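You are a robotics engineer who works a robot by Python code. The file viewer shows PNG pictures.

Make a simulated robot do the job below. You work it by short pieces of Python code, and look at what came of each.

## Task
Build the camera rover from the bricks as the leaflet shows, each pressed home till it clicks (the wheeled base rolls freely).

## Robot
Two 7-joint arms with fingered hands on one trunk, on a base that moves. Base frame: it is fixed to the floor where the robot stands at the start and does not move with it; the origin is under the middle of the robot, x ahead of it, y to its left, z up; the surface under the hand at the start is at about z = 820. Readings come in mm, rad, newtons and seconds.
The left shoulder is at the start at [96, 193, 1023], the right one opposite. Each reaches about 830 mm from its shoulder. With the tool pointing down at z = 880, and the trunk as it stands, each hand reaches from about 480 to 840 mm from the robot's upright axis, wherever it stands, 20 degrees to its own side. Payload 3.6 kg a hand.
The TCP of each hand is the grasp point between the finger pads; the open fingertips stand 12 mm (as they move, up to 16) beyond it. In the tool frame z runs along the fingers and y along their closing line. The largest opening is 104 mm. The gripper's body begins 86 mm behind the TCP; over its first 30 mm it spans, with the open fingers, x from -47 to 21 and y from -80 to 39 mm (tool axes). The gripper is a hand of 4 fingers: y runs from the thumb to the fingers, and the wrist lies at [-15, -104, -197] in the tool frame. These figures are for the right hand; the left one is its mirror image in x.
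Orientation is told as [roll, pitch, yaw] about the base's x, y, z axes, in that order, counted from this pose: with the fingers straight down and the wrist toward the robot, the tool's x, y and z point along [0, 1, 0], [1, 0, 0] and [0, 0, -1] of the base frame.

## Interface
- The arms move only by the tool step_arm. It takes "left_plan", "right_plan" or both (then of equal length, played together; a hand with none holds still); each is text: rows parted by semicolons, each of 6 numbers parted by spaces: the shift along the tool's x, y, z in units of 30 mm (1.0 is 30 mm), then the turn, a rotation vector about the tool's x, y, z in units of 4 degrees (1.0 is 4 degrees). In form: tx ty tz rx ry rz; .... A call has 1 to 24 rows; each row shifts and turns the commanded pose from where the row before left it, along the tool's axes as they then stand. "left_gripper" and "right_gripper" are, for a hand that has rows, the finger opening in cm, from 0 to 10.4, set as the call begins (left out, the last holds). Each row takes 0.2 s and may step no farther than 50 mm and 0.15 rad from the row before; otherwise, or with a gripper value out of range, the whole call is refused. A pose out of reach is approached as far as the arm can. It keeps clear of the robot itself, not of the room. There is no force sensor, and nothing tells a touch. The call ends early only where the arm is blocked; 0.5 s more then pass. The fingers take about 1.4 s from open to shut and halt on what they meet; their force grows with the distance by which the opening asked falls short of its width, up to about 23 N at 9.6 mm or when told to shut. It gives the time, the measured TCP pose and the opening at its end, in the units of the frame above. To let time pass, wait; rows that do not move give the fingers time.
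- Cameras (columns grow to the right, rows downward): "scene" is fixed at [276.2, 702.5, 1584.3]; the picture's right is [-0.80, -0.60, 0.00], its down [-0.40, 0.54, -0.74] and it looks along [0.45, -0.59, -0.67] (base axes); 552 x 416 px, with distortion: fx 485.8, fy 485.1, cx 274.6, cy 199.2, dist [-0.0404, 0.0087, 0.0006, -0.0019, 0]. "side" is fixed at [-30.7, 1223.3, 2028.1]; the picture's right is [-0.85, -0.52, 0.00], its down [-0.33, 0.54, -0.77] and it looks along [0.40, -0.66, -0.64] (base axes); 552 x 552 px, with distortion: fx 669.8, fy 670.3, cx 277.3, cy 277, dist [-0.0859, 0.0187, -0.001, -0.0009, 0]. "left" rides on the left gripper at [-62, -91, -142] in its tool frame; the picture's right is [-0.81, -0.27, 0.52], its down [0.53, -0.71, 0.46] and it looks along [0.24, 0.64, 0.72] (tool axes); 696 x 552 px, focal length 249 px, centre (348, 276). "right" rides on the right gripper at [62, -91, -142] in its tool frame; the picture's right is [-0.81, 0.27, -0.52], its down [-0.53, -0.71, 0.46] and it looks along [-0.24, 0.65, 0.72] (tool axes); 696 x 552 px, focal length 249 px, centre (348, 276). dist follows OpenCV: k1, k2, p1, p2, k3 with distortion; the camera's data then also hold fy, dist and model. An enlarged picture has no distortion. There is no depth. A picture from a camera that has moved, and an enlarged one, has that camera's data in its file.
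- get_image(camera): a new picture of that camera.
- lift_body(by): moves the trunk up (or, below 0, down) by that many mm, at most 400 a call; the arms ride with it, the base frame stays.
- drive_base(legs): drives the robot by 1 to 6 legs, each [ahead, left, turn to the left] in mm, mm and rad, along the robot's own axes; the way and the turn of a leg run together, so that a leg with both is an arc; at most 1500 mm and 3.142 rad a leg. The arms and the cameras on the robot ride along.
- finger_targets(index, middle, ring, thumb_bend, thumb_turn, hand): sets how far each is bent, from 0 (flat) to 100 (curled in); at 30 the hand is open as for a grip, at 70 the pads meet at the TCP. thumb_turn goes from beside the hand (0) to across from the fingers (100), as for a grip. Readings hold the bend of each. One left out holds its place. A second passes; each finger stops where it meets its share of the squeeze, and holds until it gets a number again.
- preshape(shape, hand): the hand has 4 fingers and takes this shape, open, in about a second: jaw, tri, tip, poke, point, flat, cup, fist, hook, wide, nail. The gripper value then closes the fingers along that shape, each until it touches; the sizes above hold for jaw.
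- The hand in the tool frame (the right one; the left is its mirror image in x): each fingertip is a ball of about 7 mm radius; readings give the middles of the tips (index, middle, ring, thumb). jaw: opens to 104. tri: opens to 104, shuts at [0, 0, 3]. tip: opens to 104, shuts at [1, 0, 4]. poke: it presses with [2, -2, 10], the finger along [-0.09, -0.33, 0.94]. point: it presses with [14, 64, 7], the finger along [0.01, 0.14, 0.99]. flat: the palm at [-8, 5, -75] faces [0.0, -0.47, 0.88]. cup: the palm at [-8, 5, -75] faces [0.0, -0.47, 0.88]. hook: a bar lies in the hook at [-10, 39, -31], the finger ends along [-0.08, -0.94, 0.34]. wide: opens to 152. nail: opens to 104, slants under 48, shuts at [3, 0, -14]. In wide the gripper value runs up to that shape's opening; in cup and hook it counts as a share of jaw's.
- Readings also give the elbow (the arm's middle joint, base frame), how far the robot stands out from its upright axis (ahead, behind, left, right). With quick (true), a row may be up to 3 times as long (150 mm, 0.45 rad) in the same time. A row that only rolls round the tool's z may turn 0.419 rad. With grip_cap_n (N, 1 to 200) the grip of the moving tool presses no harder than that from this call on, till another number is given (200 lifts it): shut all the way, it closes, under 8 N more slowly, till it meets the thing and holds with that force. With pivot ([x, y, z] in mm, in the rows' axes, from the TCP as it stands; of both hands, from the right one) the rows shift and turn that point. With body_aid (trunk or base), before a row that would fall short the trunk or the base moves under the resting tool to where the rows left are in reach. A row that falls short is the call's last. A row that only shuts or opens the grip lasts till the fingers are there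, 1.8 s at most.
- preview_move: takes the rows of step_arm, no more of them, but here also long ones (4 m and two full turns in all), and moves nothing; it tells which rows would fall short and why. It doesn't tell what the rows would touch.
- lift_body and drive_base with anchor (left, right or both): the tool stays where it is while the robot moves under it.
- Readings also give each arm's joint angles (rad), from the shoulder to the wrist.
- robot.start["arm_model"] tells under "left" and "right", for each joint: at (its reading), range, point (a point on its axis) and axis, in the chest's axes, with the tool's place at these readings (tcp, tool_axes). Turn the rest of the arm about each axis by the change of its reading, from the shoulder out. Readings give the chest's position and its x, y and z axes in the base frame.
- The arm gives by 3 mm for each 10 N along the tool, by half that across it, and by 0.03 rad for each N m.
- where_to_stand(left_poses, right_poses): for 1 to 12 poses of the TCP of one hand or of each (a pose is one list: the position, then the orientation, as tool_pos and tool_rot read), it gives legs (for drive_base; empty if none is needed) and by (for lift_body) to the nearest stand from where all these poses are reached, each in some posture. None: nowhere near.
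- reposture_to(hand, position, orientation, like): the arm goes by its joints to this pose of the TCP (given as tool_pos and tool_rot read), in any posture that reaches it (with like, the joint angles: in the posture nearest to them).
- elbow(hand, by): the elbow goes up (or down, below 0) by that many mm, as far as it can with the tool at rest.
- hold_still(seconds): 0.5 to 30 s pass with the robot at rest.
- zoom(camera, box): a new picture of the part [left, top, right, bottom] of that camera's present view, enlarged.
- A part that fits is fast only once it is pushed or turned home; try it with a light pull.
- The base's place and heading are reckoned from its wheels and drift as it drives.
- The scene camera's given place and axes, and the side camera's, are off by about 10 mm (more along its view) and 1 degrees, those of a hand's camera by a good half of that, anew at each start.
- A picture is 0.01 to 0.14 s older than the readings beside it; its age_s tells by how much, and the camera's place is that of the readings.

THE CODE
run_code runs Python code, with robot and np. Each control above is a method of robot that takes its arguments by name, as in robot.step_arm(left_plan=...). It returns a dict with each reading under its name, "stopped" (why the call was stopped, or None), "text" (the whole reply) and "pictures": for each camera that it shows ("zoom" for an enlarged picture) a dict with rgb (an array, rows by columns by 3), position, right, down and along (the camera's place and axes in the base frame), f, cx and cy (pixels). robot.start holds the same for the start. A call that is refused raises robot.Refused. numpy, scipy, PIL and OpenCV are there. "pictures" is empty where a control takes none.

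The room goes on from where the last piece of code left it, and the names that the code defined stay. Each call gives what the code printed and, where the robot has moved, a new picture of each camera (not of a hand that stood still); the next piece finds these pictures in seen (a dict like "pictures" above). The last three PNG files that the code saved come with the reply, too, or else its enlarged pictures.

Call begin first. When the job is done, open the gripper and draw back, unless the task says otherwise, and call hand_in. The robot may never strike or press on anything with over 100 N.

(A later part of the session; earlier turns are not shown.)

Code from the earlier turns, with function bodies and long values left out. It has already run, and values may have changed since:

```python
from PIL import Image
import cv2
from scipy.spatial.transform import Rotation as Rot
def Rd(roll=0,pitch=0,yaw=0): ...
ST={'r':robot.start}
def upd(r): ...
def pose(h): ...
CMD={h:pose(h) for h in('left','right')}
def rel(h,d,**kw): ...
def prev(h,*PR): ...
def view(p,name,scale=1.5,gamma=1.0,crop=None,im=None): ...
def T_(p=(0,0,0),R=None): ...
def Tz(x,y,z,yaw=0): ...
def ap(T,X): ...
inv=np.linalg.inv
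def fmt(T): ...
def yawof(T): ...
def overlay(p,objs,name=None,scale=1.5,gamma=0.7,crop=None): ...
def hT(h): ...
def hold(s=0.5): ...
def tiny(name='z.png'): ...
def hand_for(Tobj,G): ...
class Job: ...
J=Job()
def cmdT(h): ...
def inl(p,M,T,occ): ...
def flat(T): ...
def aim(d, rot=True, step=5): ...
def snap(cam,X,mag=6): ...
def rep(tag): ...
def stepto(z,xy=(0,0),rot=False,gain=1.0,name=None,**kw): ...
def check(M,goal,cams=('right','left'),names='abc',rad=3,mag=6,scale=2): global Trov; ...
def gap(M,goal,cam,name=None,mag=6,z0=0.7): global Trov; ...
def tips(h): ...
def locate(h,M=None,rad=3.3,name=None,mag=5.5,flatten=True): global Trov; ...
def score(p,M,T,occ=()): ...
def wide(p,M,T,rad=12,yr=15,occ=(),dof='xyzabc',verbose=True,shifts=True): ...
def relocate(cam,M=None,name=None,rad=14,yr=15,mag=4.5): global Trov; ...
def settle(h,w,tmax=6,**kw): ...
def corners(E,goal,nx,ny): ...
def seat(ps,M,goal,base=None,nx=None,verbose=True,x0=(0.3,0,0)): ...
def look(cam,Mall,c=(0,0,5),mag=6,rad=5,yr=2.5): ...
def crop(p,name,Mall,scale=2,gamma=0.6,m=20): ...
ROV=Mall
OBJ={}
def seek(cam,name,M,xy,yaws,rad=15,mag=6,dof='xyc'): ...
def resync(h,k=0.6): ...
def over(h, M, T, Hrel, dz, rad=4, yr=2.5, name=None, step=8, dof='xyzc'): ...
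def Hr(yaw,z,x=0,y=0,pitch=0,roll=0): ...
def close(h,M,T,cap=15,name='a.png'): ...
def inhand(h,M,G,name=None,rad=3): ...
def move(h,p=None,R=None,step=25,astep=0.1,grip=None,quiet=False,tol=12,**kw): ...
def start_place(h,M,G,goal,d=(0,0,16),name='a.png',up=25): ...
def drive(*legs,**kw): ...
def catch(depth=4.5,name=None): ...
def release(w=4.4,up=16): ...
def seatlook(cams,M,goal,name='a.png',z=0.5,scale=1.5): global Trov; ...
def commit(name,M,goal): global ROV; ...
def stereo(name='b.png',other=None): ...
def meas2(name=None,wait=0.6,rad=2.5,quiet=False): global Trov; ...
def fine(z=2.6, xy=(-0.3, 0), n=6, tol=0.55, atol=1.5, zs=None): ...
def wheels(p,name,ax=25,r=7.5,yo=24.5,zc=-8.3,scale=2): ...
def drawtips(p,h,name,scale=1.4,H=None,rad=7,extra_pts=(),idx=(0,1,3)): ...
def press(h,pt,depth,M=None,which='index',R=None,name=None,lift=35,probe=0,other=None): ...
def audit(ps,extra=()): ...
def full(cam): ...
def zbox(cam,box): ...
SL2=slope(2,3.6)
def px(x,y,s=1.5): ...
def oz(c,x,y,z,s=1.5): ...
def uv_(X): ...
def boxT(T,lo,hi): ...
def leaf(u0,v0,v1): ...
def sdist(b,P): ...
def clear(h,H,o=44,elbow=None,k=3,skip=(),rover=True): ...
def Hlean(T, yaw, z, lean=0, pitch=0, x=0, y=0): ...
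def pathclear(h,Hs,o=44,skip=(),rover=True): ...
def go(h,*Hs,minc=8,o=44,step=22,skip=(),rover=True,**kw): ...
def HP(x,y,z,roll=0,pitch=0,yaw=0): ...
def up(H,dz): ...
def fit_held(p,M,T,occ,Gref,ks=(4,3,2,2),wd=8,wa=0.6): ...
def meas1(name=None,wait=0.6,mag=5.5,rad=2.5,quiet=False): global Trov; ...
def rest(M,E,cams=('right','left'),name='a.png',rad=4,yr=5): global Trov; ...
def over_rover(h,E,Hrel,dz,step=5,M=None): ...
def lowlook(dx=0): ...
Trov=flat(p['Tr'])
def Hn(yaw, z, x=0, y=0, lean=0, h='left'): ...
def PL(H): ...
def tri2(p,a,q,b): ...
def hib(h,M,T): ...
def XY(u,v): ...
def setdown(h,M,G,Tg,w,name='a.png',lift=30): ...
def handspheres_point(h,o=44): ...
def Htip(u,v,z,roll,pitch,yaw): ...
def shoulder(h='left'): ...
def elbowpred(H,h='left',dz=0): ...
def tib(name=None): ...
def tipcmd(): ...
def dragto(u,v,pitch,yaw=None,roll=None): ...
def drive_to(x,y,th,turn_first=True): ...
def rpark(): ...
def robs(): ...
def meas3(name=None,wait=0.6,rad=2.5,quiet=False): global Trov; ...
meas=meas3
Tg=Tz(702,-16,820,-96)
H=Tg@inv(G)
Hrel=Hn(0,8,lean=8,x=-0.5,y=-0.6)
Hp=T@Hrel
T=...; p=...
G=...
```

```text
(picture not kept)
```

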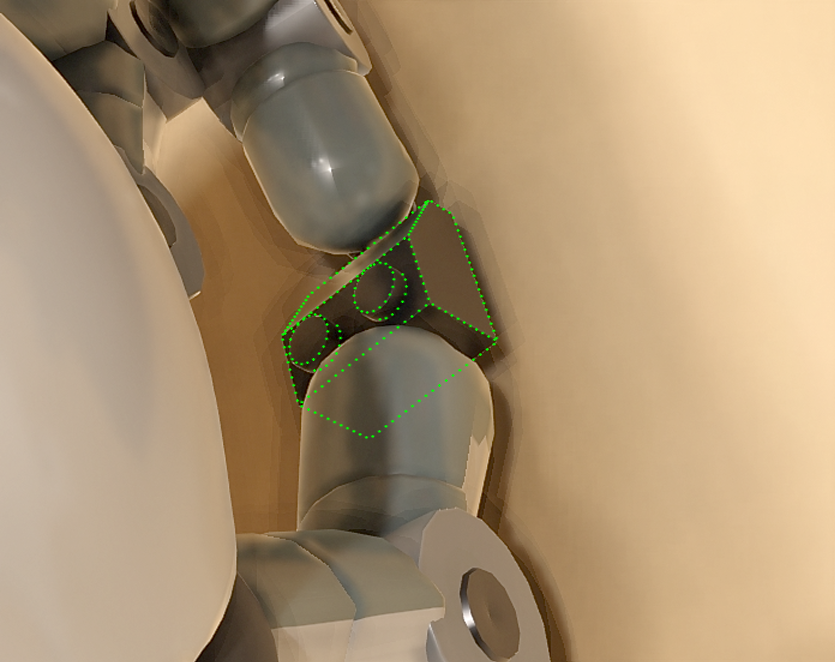

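```python
tiny()
rel('left',[0,0,85],step=12,quiet=True)
robs(); relocate('right',rad=6,yr=2.5)
G=inhand('left',SL2,G)
goal=Tz(8,-8,38.4,0); H=Trov@T_((0,-3,15))@goal@inv(G)
go('left',up(H,22),o=16,rover=False,step=15)
start_place('left',SL2,G,goal,d=(0,-2,14),name='a.png',up=10)
print(clear('left',hT('left'),16,ST['r']['left_elbow'],3,skip=('table',),rover=False))
```

```text
right at [ 612.4 -146.   955.1] path min (91.0, 'gleaf', 'itip') now [(81.2, 'peg', 'arm1.0'), (91.0, 'gleaf', 'itip')] q [ 1.9  1.  -0.9  2.4  1.  -1.3  0.8]
wide: xyz 805.68 -36.67 835.40 rpy -0.24 0.51 -104.32 score 0.66
in hand xyz -1.11 0.15 -4.20 rpy 174.35 -5.93 87.00 score 0.52 open 11.4
left at [794.1 -41.1 907.9] path min (49.5, 'rleaf', 'wrist') now [(52.5, 'rleaf', 'wrist'), (58.5, 'servo', 'ttip')] q [ 2.3  0.4 -1.4  0.9  2.1 -1.4 -1.2]
hand goal [795.4 -42.7 883.7] [   6.    -5.6 -107.9]
wide: xyz 804.17 -38.57 835.86 rpy -0.04 0.28 -104.22 score 0.70
in hand xyz -1.05 0.09 -4.24 rpy 174.31 -5.99 86.97 score 0.52 open 11.5
err [-2.18 -3.53 16.04] ang [-0.2 -0.3 -0.1] | cmdz 884.2 inhand [-1.9 -1.2 -6. ] rover [804.5 -37.9 837. ] -104.2 s -2.6 sc 0.51 0.64 0.66 0.74
[(39.3, 'rleaf', 'wrist'), (47.6, 'servo', 'ttip'), (69.0, 'gear', 'ttip')]
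at 1416 s; pictures: scene, right, left, side, z.png, a.png
```

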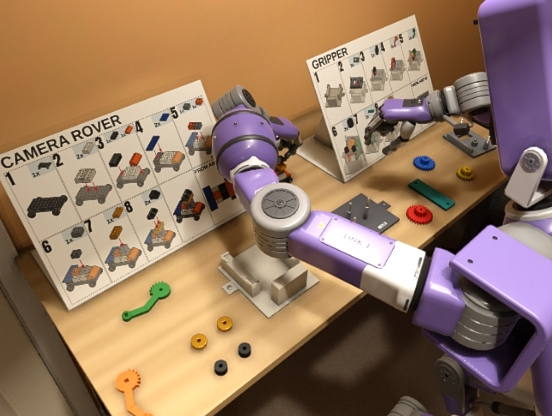

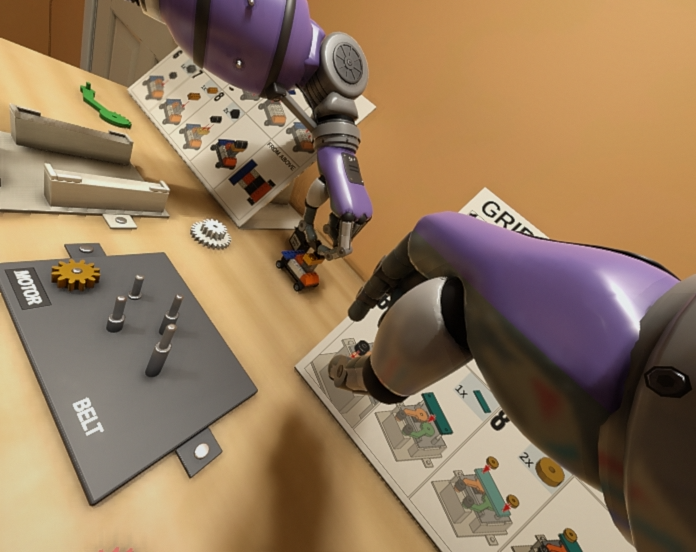

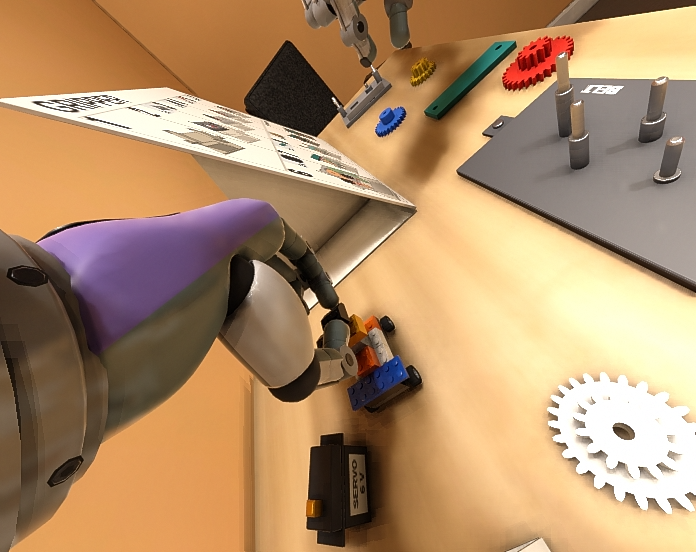

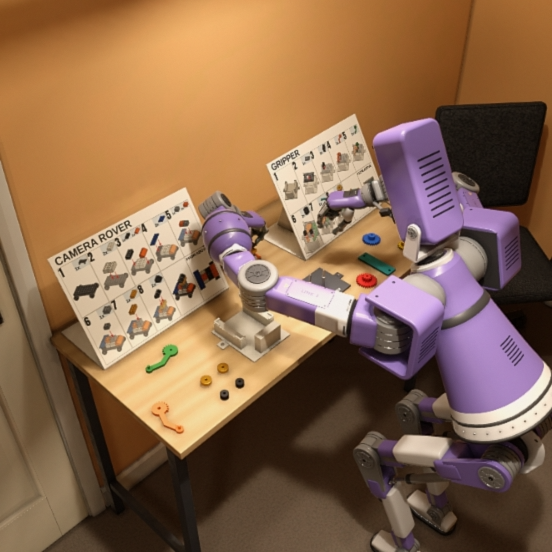

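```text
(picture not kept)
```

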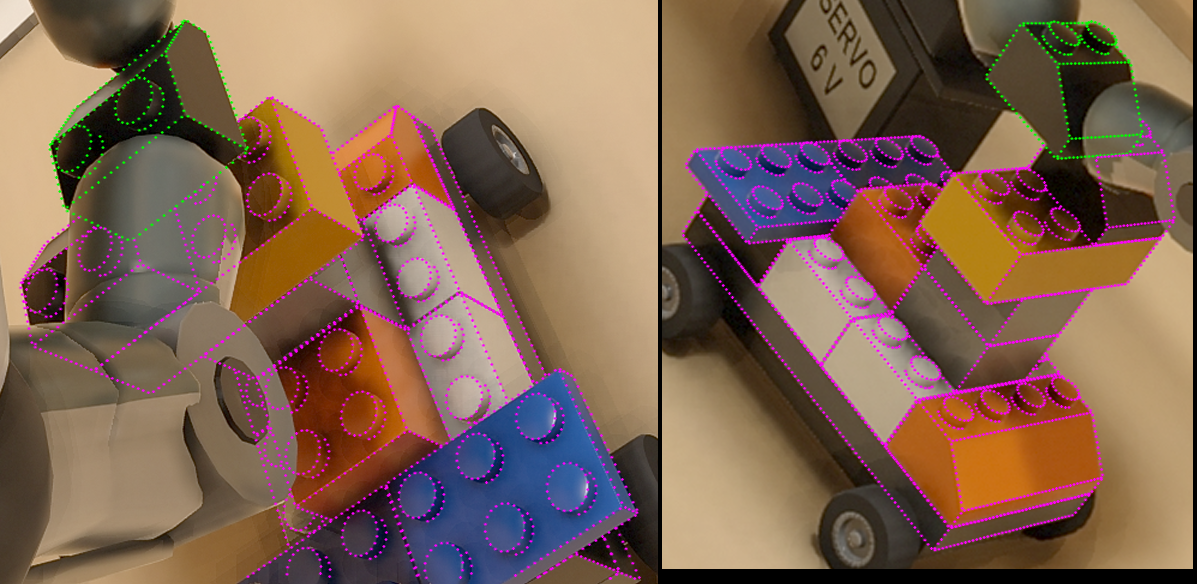

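```python
tiny()
stepto(12,(0,-2.2),gain=0.85)
stepto(8,(0,-1.6),gain=0.6)
stepto(5.2,(0,-1.0),gain=0.6,rot=np.abs(J.a).max()>1.2)
stepto(3.2,(0,-0.5),gain=0.6,name='a.png')
```

```text
err [-0.56 -3.05 12.27] ang [-0.2 -0.4 -0. ] | cmdz 880.1 inhand [-1.9 -1.2 -6. ] rover [804.1 -38.9 836.9] -104.1 s -2.2 sc 0.54 0.61 0.64 0.74
err [ 0.07 -2.26  8.2 ] ang [-0.2 -0.3  0. ] | cmdz 875.8 inhand [-2.  -1.3 -6.1] rover [804.8 -38.2 838. ] -104.2 s -1.9 sc 0.52 0.59 0.65 0.73
err [-0.08 -0.87  5.23] ang [-0.2 -0.3 -0. ] | cmdz 872.8 inhand [-2.  -1.3 -6.1] rover [805.1 -38.1 836.5] -104.2 s -1.5 sc 0.58 0.58 0.68 0.72
err [-0.22 -0.52  2.87] ang [-0.2 -0.3  0. ] | cmdz 870.8 inhand [-2.  -1.3 -6.2] rover [804.9 -38.5 835.6] -104.1 s -1.2 sc 0.59 0.59 0.65 0.73
at 1420 s; pictures: scene, left, side, z.png, a.png
```

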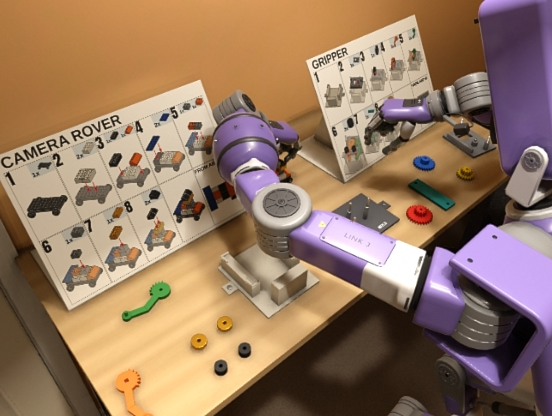

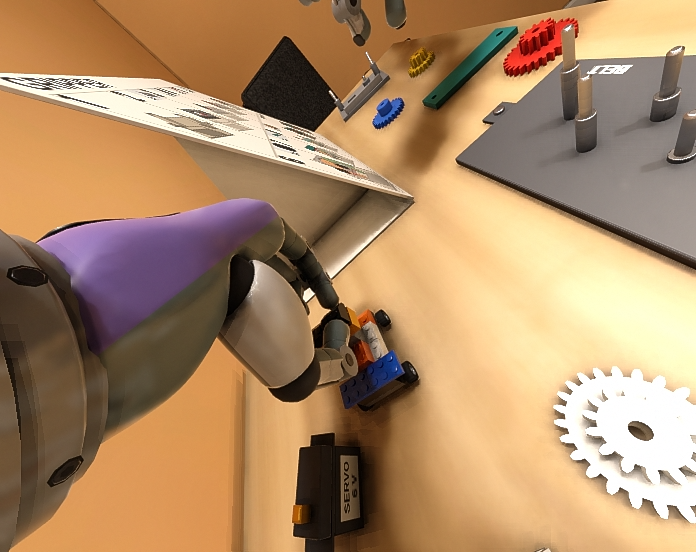

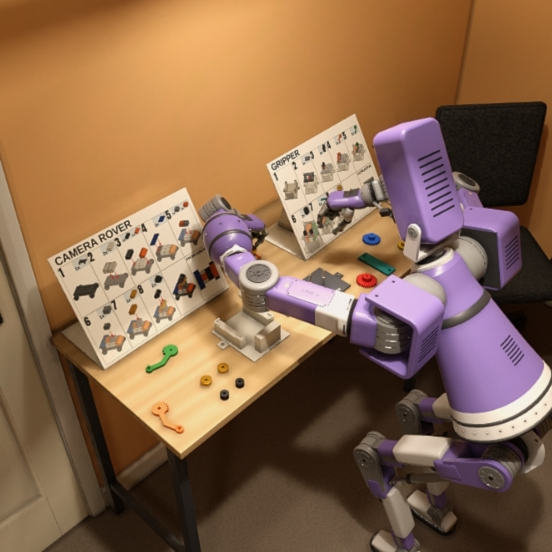

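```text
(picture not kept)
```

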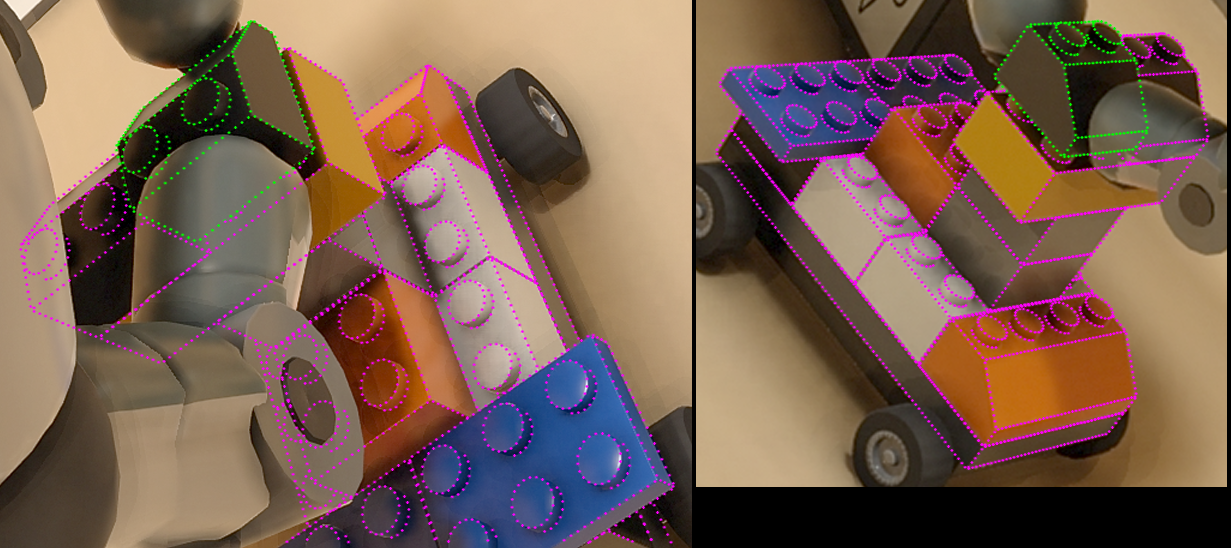

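```python
tiny()
rel('left',flat(Trov)[:3,:3]@[0.15,0.4,-0.95],quiet=True); meas('a.png')
```

```text
err [-0.1  -0.57  1.8 ] ang [-0.1 -0.2  0. ] | cmdz 869.9 inhand [-1.9 -1.3 -6.1] rover [806.2 -38.8 836.4] -104.2 s 0.9 sc 0.56 0.58 0.66 0.72
at 1422 s; pictures: scene, side, z.png, a.png
```

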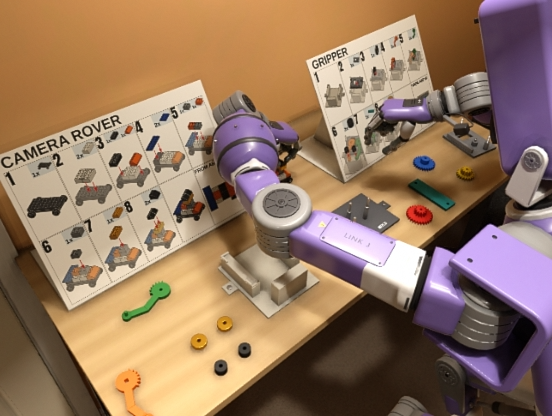

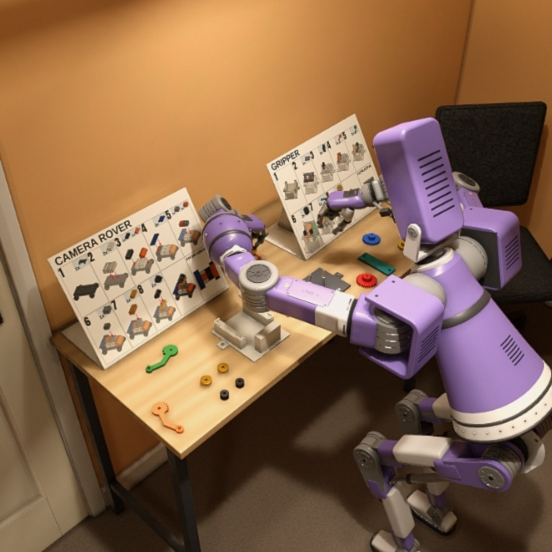

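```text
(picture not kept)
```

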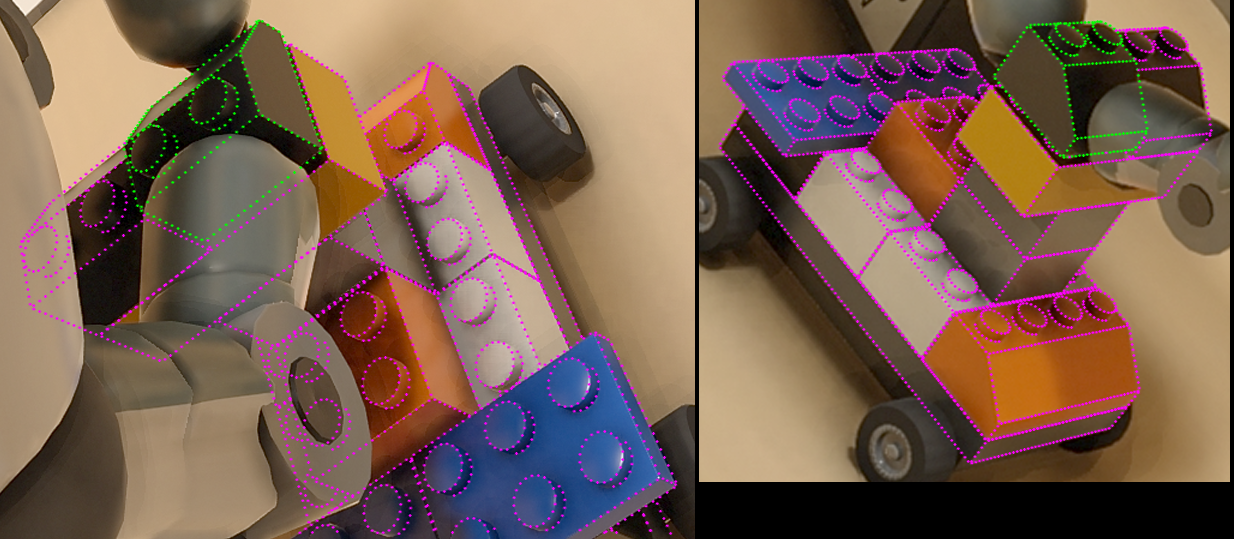

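```python
tiny()
rel('left',flat(Trov)[:3,:3]@[0.05,0.7,-0.75],quiet=True); meas('a.png')
```

```text
err [-0.12  0.02  1.35] ang [-0.6  0.   0.3] | cmdz 869.1 inhand [-2.  -1.3 -6.3] rover [805.5 -38.7 836.2] -104.2 s -1.2 sc 0.60 0.58 0.68 0.72
at 1423 s; pictures: scene, side, z.png, a.png
```

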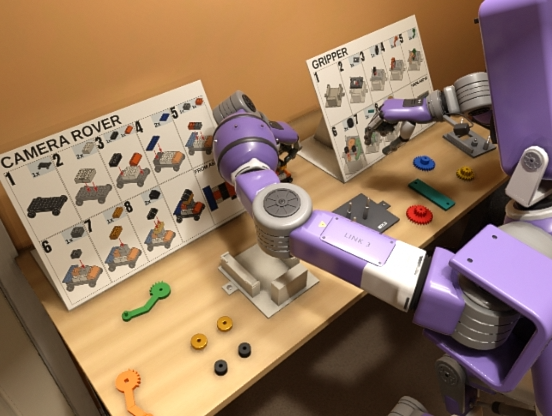

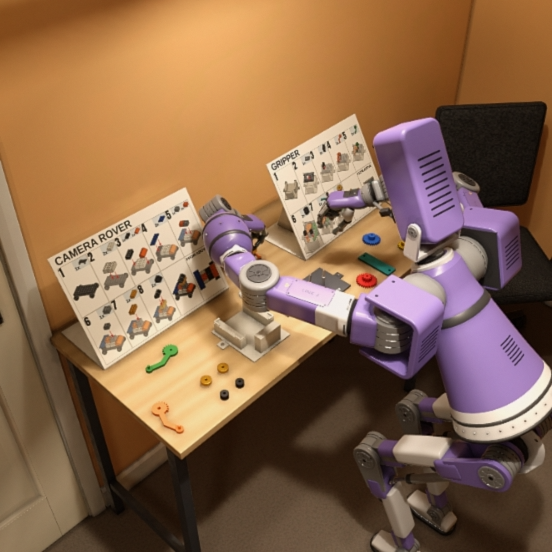

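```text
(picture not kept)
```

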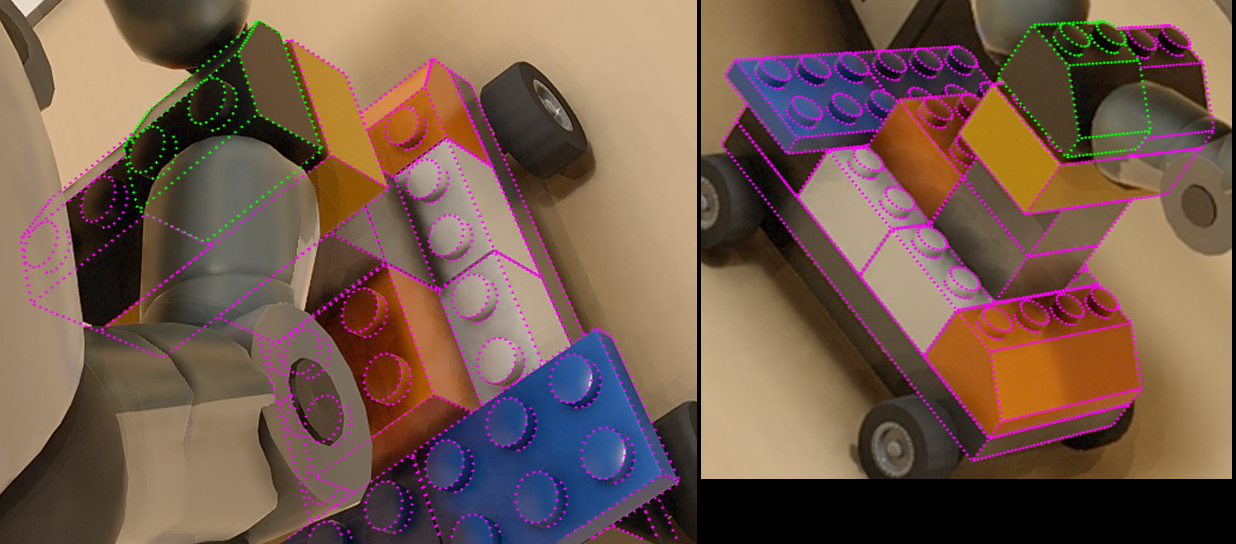

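```python
tiny()
rel('left',[0,0,-1.05],quiet=True); meas()
assert np.hypot(*J.e[:2])<0.4 and J.e[2]<1.45 and np.abs(J.a).max()<2.5
release(2.8,up=22)
E=rest(SL2,J.rel,cams=('left','right'),name='a.png',rad=2,yr=2.5)
```

```text
err [-0.14  0.02  1.29] ang [-0.4  0.3  0.3] | cmdz 868.1 inhand [-2.  -1.3 -6.4] rover [805.6 -38.5 836.2] -104.2 s -1.2 sc 0.61 0.59 0.66 0.74
opening 27.1 tips [[-2.0, 20.6, -13.3], [-1.6, -21.7, -14.3]]
rests at xyz 7.99 -7.94 39.66 rpy -0.32 1.03 0.47 [np.float64(0.51), np.float64(0.74)]
at 1428 s; pictures: scene, left, side, z.png, a.png
```

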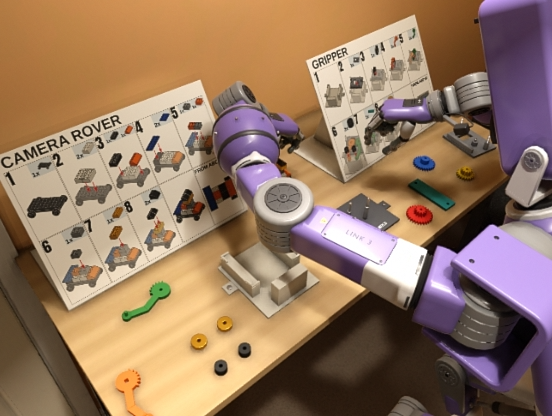

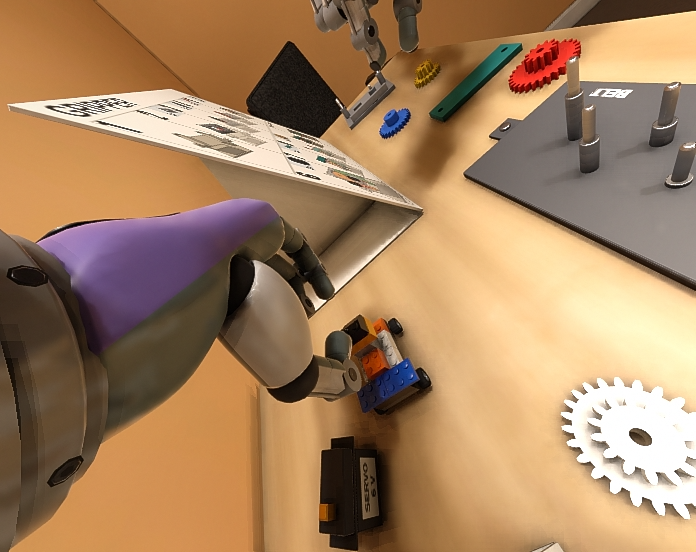

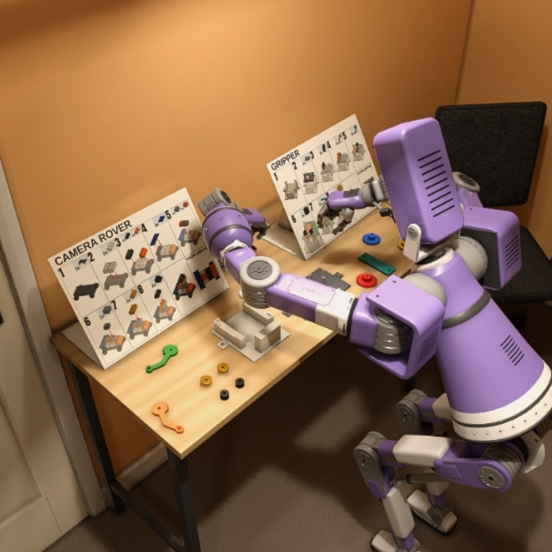

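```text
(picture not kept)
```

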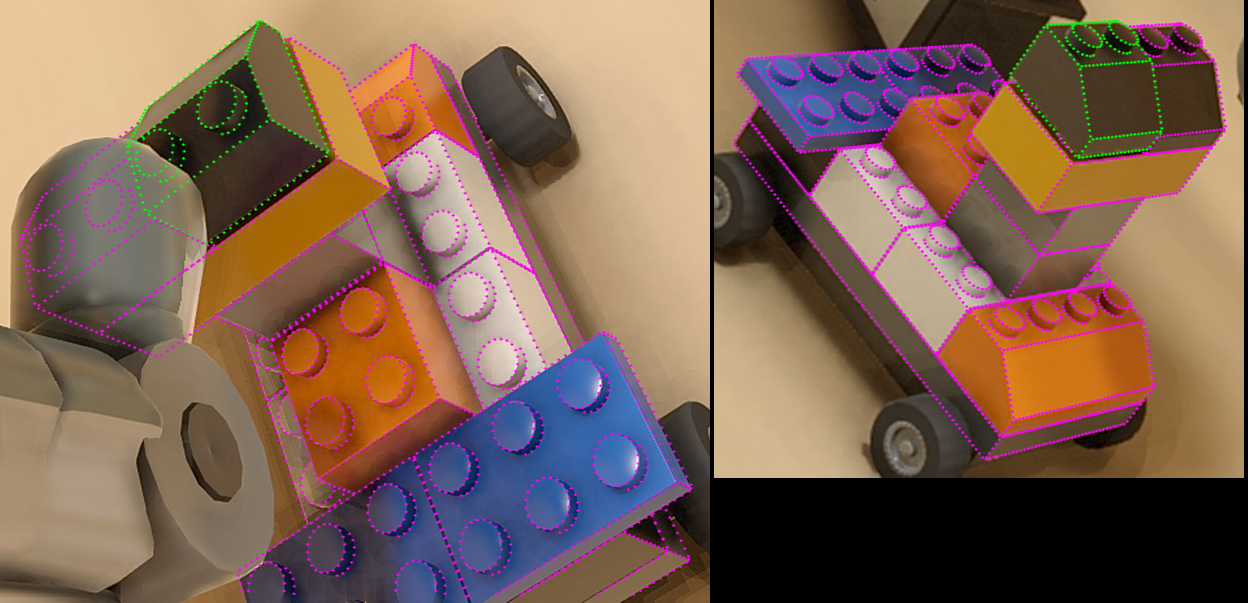

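```python
tiny()
Mall=ROV+SL2.moved(E)
rel('left',[0,0,30],step=12,quiet=True)
go('left',HP(775,-32,935,3,-3,-60),HP(766,-35,930,0,0,yawof(Trov)+90),o=28)
upd(robot.preshape(shape='tip',hand='left')); hold(1.0); settle('left',4.4,grip_cap_n=200)
relocate('left',Mall,rad=5,yr=2.5); T0=Trov.copy()
press('left',(9.4,-10.4,38.4+12.4),13.5,M=Mall,which='index',R=Rd(0,0,yawof(Trov)+90),name='b.png',other='right',lift=25,probe=4)
E=seatlook(('left','right'),SL2,goal,name='a.png',z=0.2); print('rover moved',(inv(T0)@Trov)[:3,3].round(1))
```

```text
left at [765.  -33.9 932. ] path min (22.8, 'rover', 'ttip') now [(35.7, 'rover', 'itip'), (86.9, 'servo', 'itip')] q [ 2.7  0.5 -1.8  1.7  1.4 -1.2  1.2]
opening 43.4 tips [[-0.1, 28.7, 3.7], [-0.6, -29.4, 3.9]]
wide: xyz 804.14 -38.38 835.10 rpy -0.16 0.13 -104.34 score 0.74
tip was over point by [-0.3  0.5  2.5] tilt at light press 0.2 lag 11.2 tip [-0.2 28.8  4.7]
seat z 0.03 tilt 0.1 0.2 (0,-16):0.04 (16,-16):-0.01 (0,-0):0.07 (16,-0):0.02 sc [np.float64(0.77), np.float64(0.68)]
rover moved [-6.8 -0.2  0. ]
at 1450 s; pictures: scene, left, side, z.png, b.png, a.png
```

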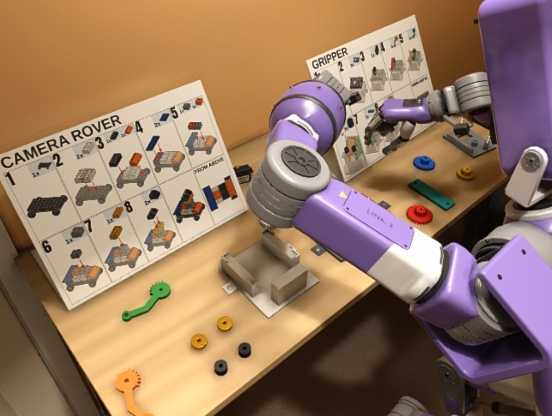

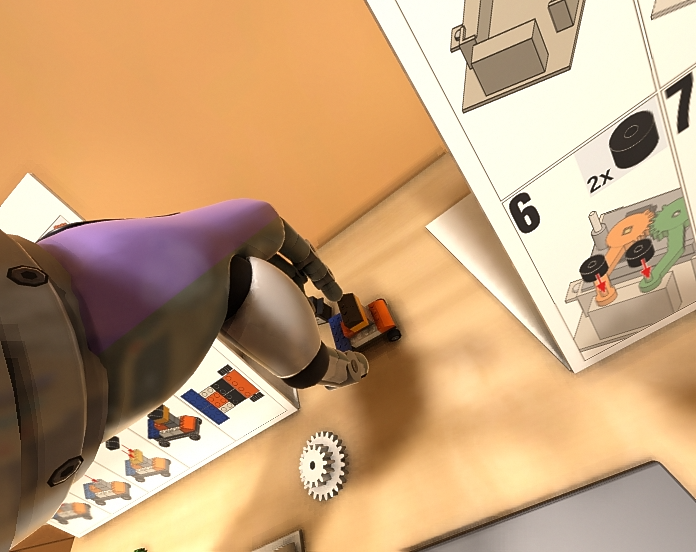

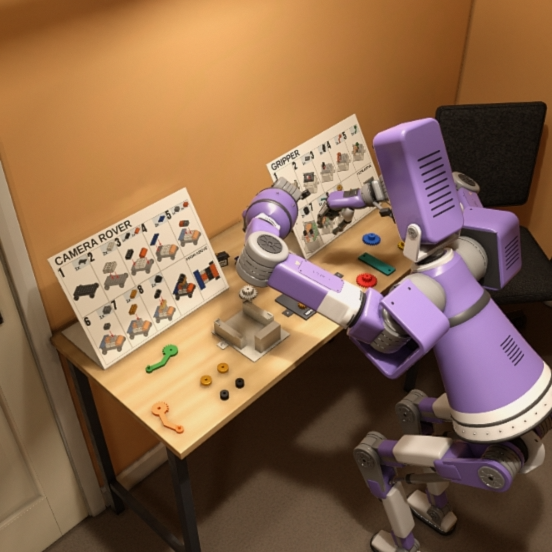

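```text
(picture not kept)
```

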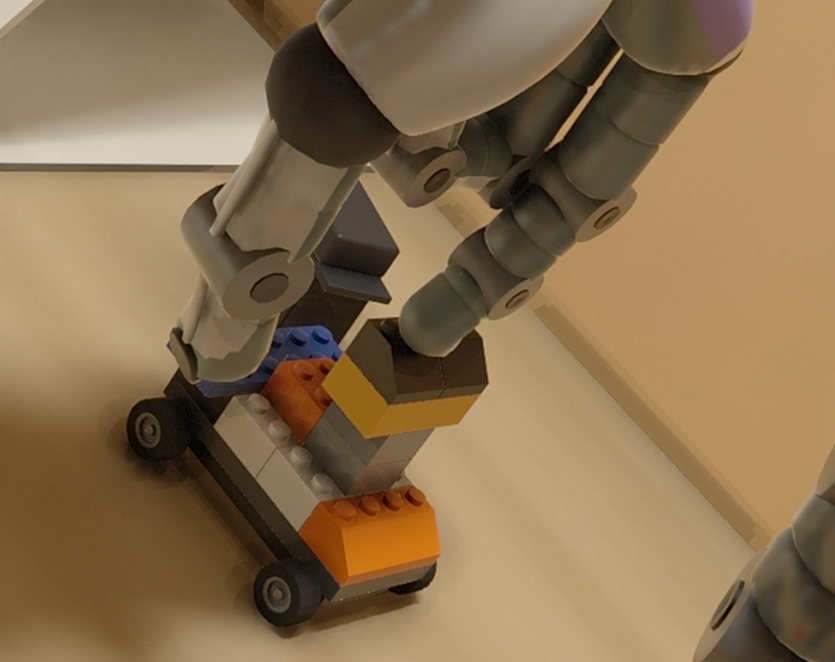

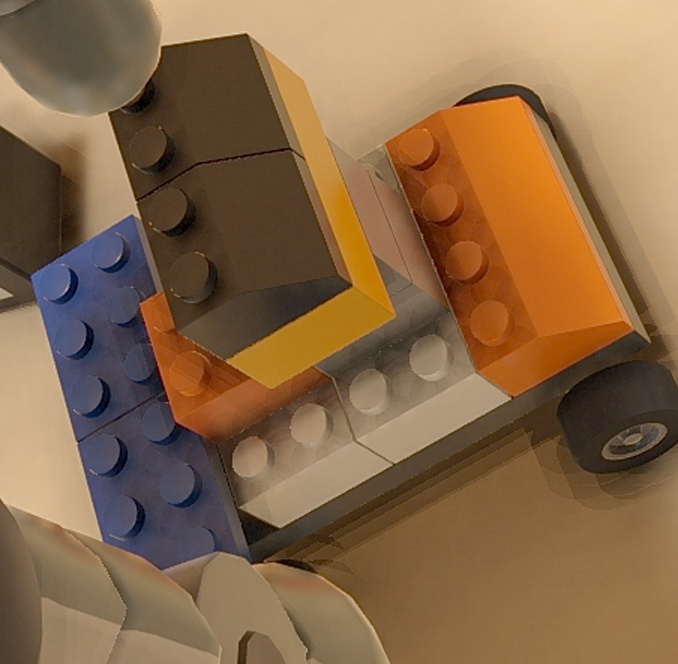

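```python
tiny()
commit('bslope1',SL2,goal)
pr=look('right',ROV,c=(0,0,20)); pt=look('left',ROV,c=(0,0,22),mag=5.5)
rpark()
rel('left',[0,0,20],step=10,quiet=True)
c=Trov[:3,3]; y=yawof(Trov)+90
P=c+Rot.from_euler('z',y,degrees=True).apply([-50,45,60])
Hs=[HP(P[0]-20,P[1]+20,P[2]+45,0,-25,y),HP(*P,0,-36,y)]
print(pathclear('left',Hs,44),clear('left',Hs[-1],44,elbowpred(Hs[-1])[0],4))
prev('left',*[(H[:3,3],H[:3,:3]) for H in Hs])
```

```text
right at [ 588.3 -270.6  998. ] path min (92.5, 'gleaf', 'itip') now [(98.4, 'gstrut', 'm4'), (99.0, 'table', 'itip')] q [ 2.1  1.  -0.8  2.1  1.4 -1.7  0.8]
(21.1, 'rover', 'itip', [768.0, 24.0, 895.0]) [(21.1, 'rover', 'itip'), (27.0, 'gear', 'ttip'), (50.4, 'pegs', 'cam'), (53.2, 'fixture', 'arm0.2')]
every row is in reach
left fingertips at the last pose, as now bent (base frame): [[794.0, 18.0, 909.0], [741.0, 41.0, 932.0], [738.0, 58.0, 935.0], [747.0, 31.0, 875.0]]
at 1453 s; pictures: scene, right, left, side, z.png
```

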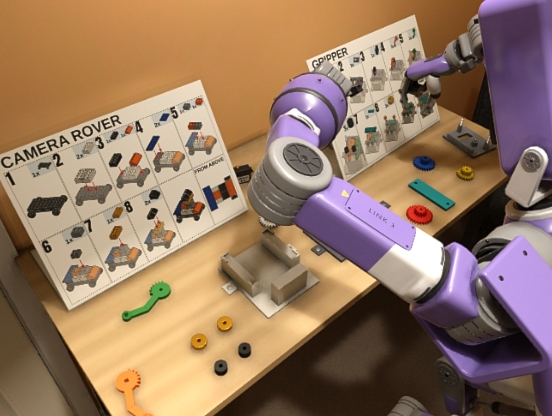

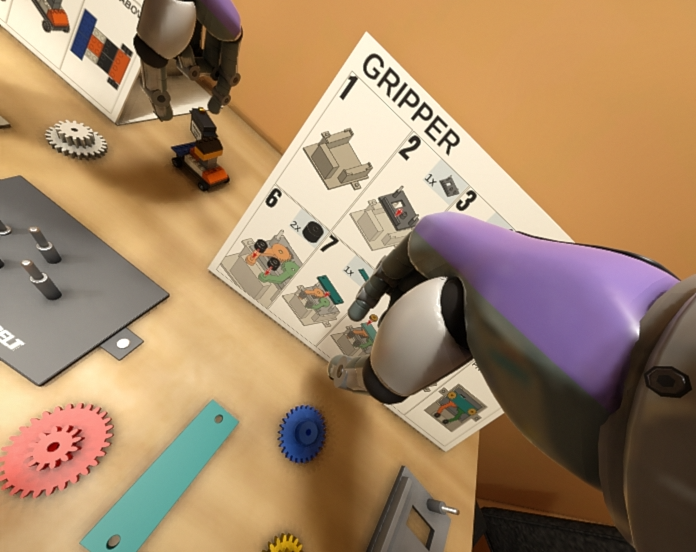

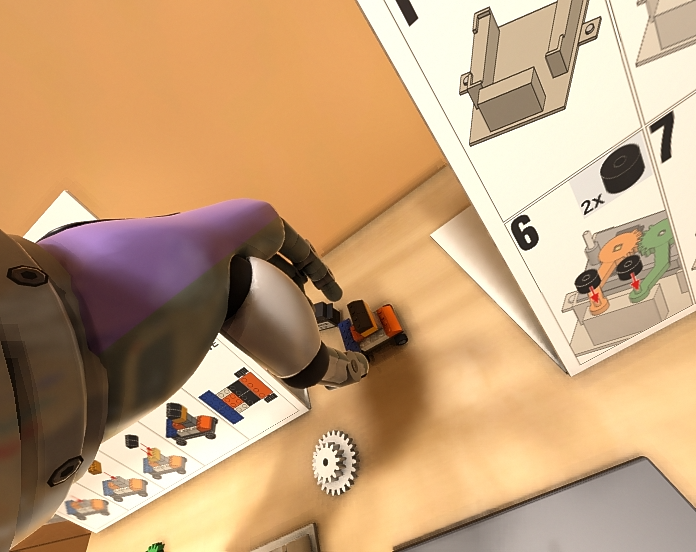

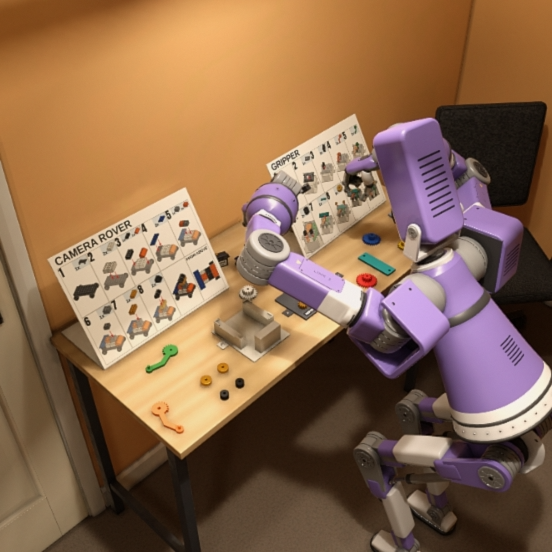

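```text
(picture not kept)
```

```python
tiny()
go('left',*Hs,o=44,step=18); hold(0.6)
pl=look('left',ROV,c=(0,0,18),mag=5.5)
audit([pl,pr,pt])
crop(pl,'a.png',ROV,2.2,0.55); crop(pr,'b.png',ROV,2.6,0.55)
```

```text
left at [768.4  24.1 895. ] path min (21.1, 'rover', 'itip') now [(20.9, 'rover', 'itip'), (26.9, 'gear', 'ttip')] q [ 2.4  0.8 -1.9  2.2  0.2 -1.2  1.7]
white1 seat z -0.09 tilt -0.3 0.2 (16,-16):-0.03 (0,-16):0.03 (16,16):-0.21 (0,16):-0.15 sc [np.float64(0.88), np.float64(0.76), np.float64(0.78)]
white2 seat z 0.06 tilt 0.2 -0.1 (-0,-16):0.02 (-16,-16):-0.02 (-0,16):0.13 (-16,16):0.10 sc [np.float64(0.96), np.float64(0.79), np.float64(0.85)]
black seat z -0.21 tilt -1.2 1.0 (-16,-16):0.00 (-32,-16):0.26 (-16,16):-0.69 (-32,16):-0.43 sc [np.float64(0.38), np.float64(0.39), np.float64(0.41)]
oslope seat z -0.04 tilt -0.1 0.3 (16,-16):0.03 (32,-16):-0.04 (16,16):-0.03 (32,16):-0.10 sc [np.float64(0.78), np.float64(0.82), np.float64(0.82)]
blue2 seat z -0.02 tilt 0.2 -0.5 (-16,-24):0.01 (-32,-24):-0.13 (-16,-0):0.09 (-32,-0):-0.06 sc [np.float64(0.83), np.float64(0.77), np.float64(0.51)]
blue1 seat z 0.07 tilt 0.3 -0.2 (-16,0):0.04 (-32,0):-0.01 (-16,24):0.14 (-32,24):0.10 sc [np.float64(0.89), np.float64(0.82), np.float64(0.77)]
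orange seat z 0.06 tilt 0.4 -0.0 (-0,-8):0.01 (-16,-8):0.01 (-0,8):0.12 (-16,8):0.12 sc [np.float64(0.79), np.float64(0.77), np.float64(0.71)]
grey1 seat z -0.19 tilt -1.5 -1.0 (16,-8):0.15 (0,-8):-0.12 (16,8):-0.26 (0,8):-0.53 sc [np.float64(0.34), np.float64(0.29), np.float64(0.31)]
grey2 seat z 0.22 tilt 1.6 0.1 (16,8):0.43 (16,-8):-0.01 (0,8):0.45 (0,-8):0.01 sc [np.float64(0.48), np.float64(0.35), np.float64(0.43)]
yellow seat z 0.19 tilt 0.0 0.0 (0,16):0.20 (16,16):0.20 (0,-16):0.18 (16,-16):0.18 sc [np.float64(0.5), np.float64(0.48), np.float64(0.48)]
bslope2 seat z -0.07 tilt -0.3 0.7 (0,0):0.07 (16,0):-0.12 (0,16):-0.02 (16,16):-0.21 sc [np.float64(0.86), np.float64(0.75), np.float64(0.68)]
bslope1 seat z 0.05 tilt 0.2 0.6 (0,-16):0.11 (16,-16):-0.06 (0,-0):0.16 (16,-0):-0.01 sc [np.float64(0.85), np.float64(0.7), np.float64(0.73)]
at 1456 s; pictures: scene, left, side, z.png, a.png, b.png
```

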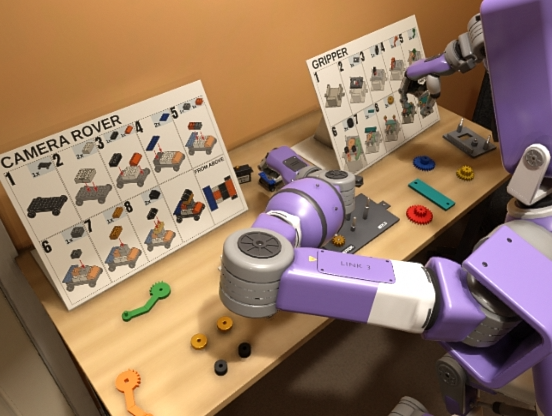

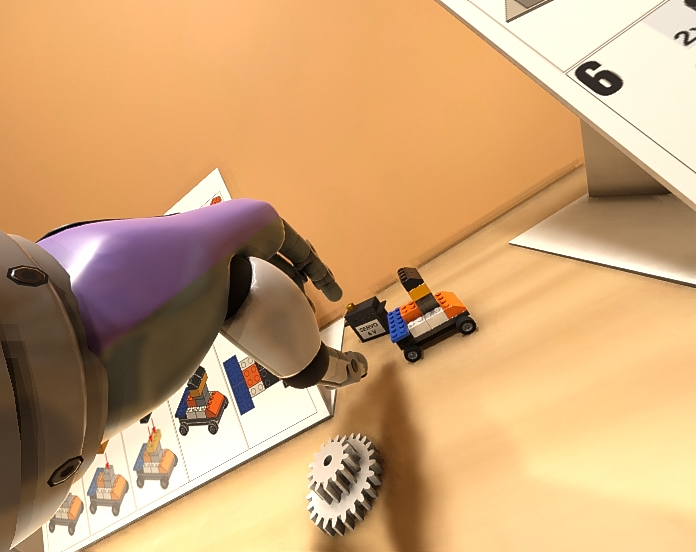

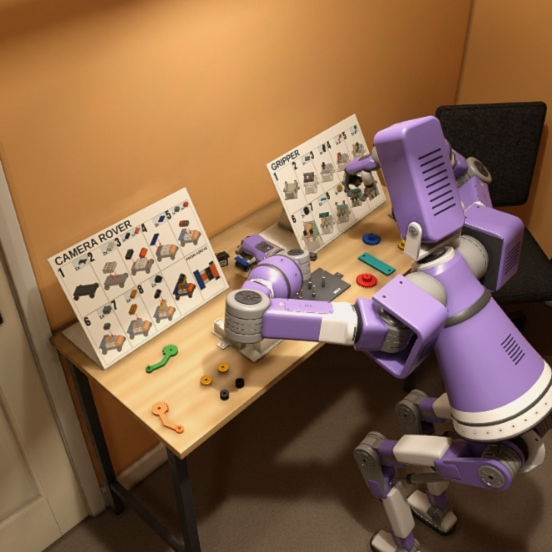

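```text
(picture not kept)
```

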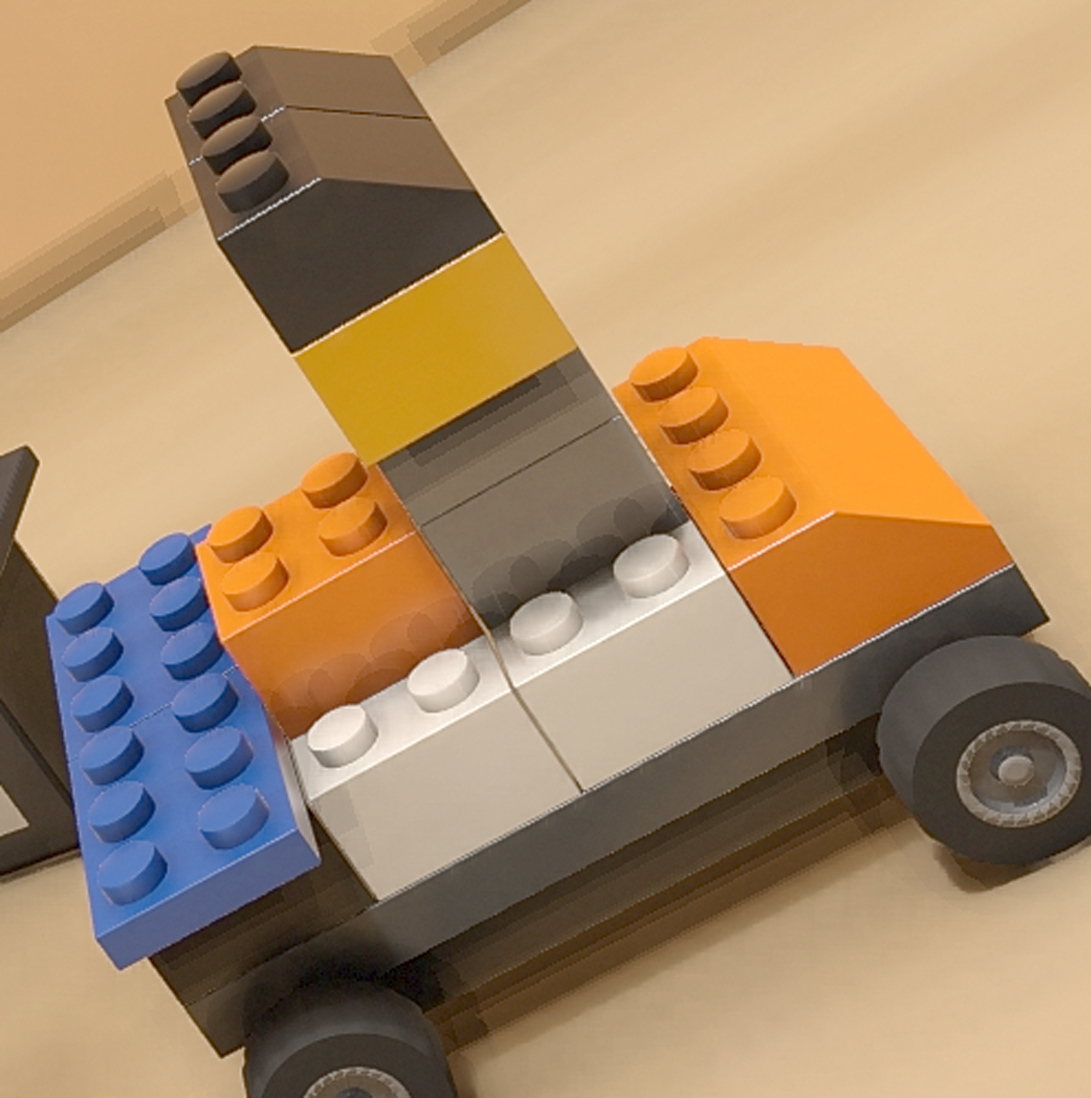

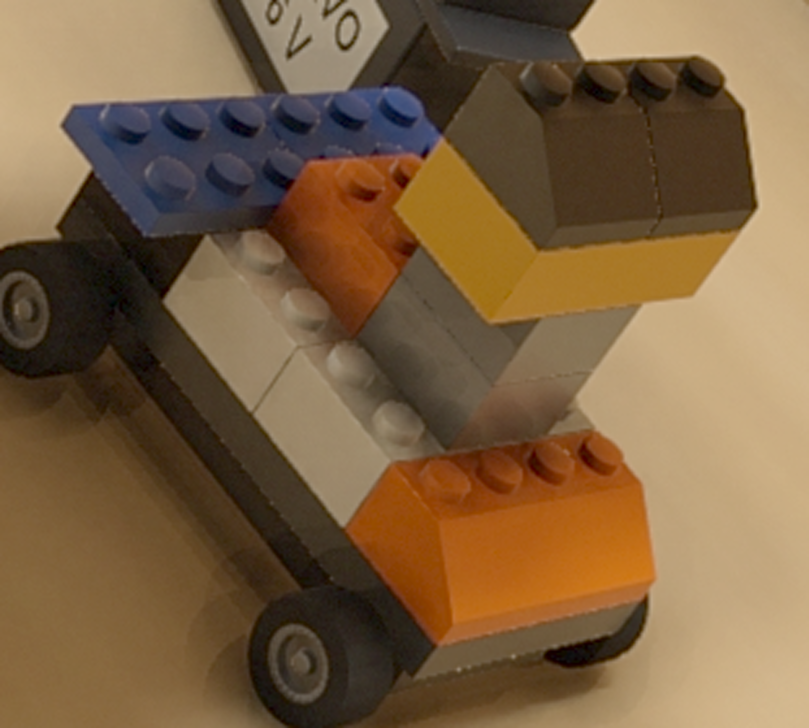

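```python
tiny()
go('left',Hs[0],HP(680,120,1000,0,-5,-12),HP(630,200,1050,0,0,-10),o=44)
go('right',HP(550,-270,1050,0,0,-10),o=30)
drive_to(10,10,-0.03,turn_first=False)
for h in ('left','right'):
    upd(robot.preshape(shape='jaw',hand=h)); hold(0.6); settle(h,10.4,grip_cap_n=200)
a=robot.start['pictures']['side']['rgb']; b=full('side')['rgb']
A=cv2.resize(a[100:470,40:480],None,fx=1.6,fy=1.6,interpolation=cv2.INTER_CUBIC); B=cv2.resize(b[100:470,40:480],None,fx=1.6,fy=1.6,interpolation=cv2.INTER_CUBIC)
Image.fromarray(np.hstack([A,B])).save('a.png')
a=robot.start['pictures']['scene']['rgb']; b=full('scene')['rgb']
Image.fromarray(cv2.resize(np.hstack([a,b]),None,fx=1.35,fy=1.35,interpolation=cv2.INTER_CUBIC)).save('b.png')
s=snap('scene',ap(Trov,[0,0,15]),6); view(s,'c.png',1.4,0.75)
print(pose('left')[0], pose('right')[0], ST['r']['left_opening'], ST['r']['right_opening'])
```

```text
left at [ 630.9  198.9 1049.7] path min (24.1, 'rover', 'itip') now [(99.0, 'table', 'itip'), (164.6, 'fixture', 'ttip')] q [ 2.7  1.3 -1.3  2.2  1.6 -1.7  0.9]
right at [ 550.3 -269.6 1048.6] path min (99.0, 'table', 'itip') now [(99.0, 'table', 'itip'), (144.4, 'gstrut', 'i3')] q [ 2.4  1.1 -0.9  2.2  1.5 -1.9  1. ]
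[] [14.7, 13.1, -0.041]
opening 97.5 tips [[-5.5, 54.2, 4.0], [-0.4, -59.2, 1.4]]
opening 97.4 tips [[5.8, 58.5, 2.6], [0.7, -60.1, 0.8]]
[ 463.8  256.4 1049.7] [ 457.3 -221.  1049.7] 97.5 97.4
at 1474 s; pictures: scene, right, left, side, a.png, b.png, c.png
```

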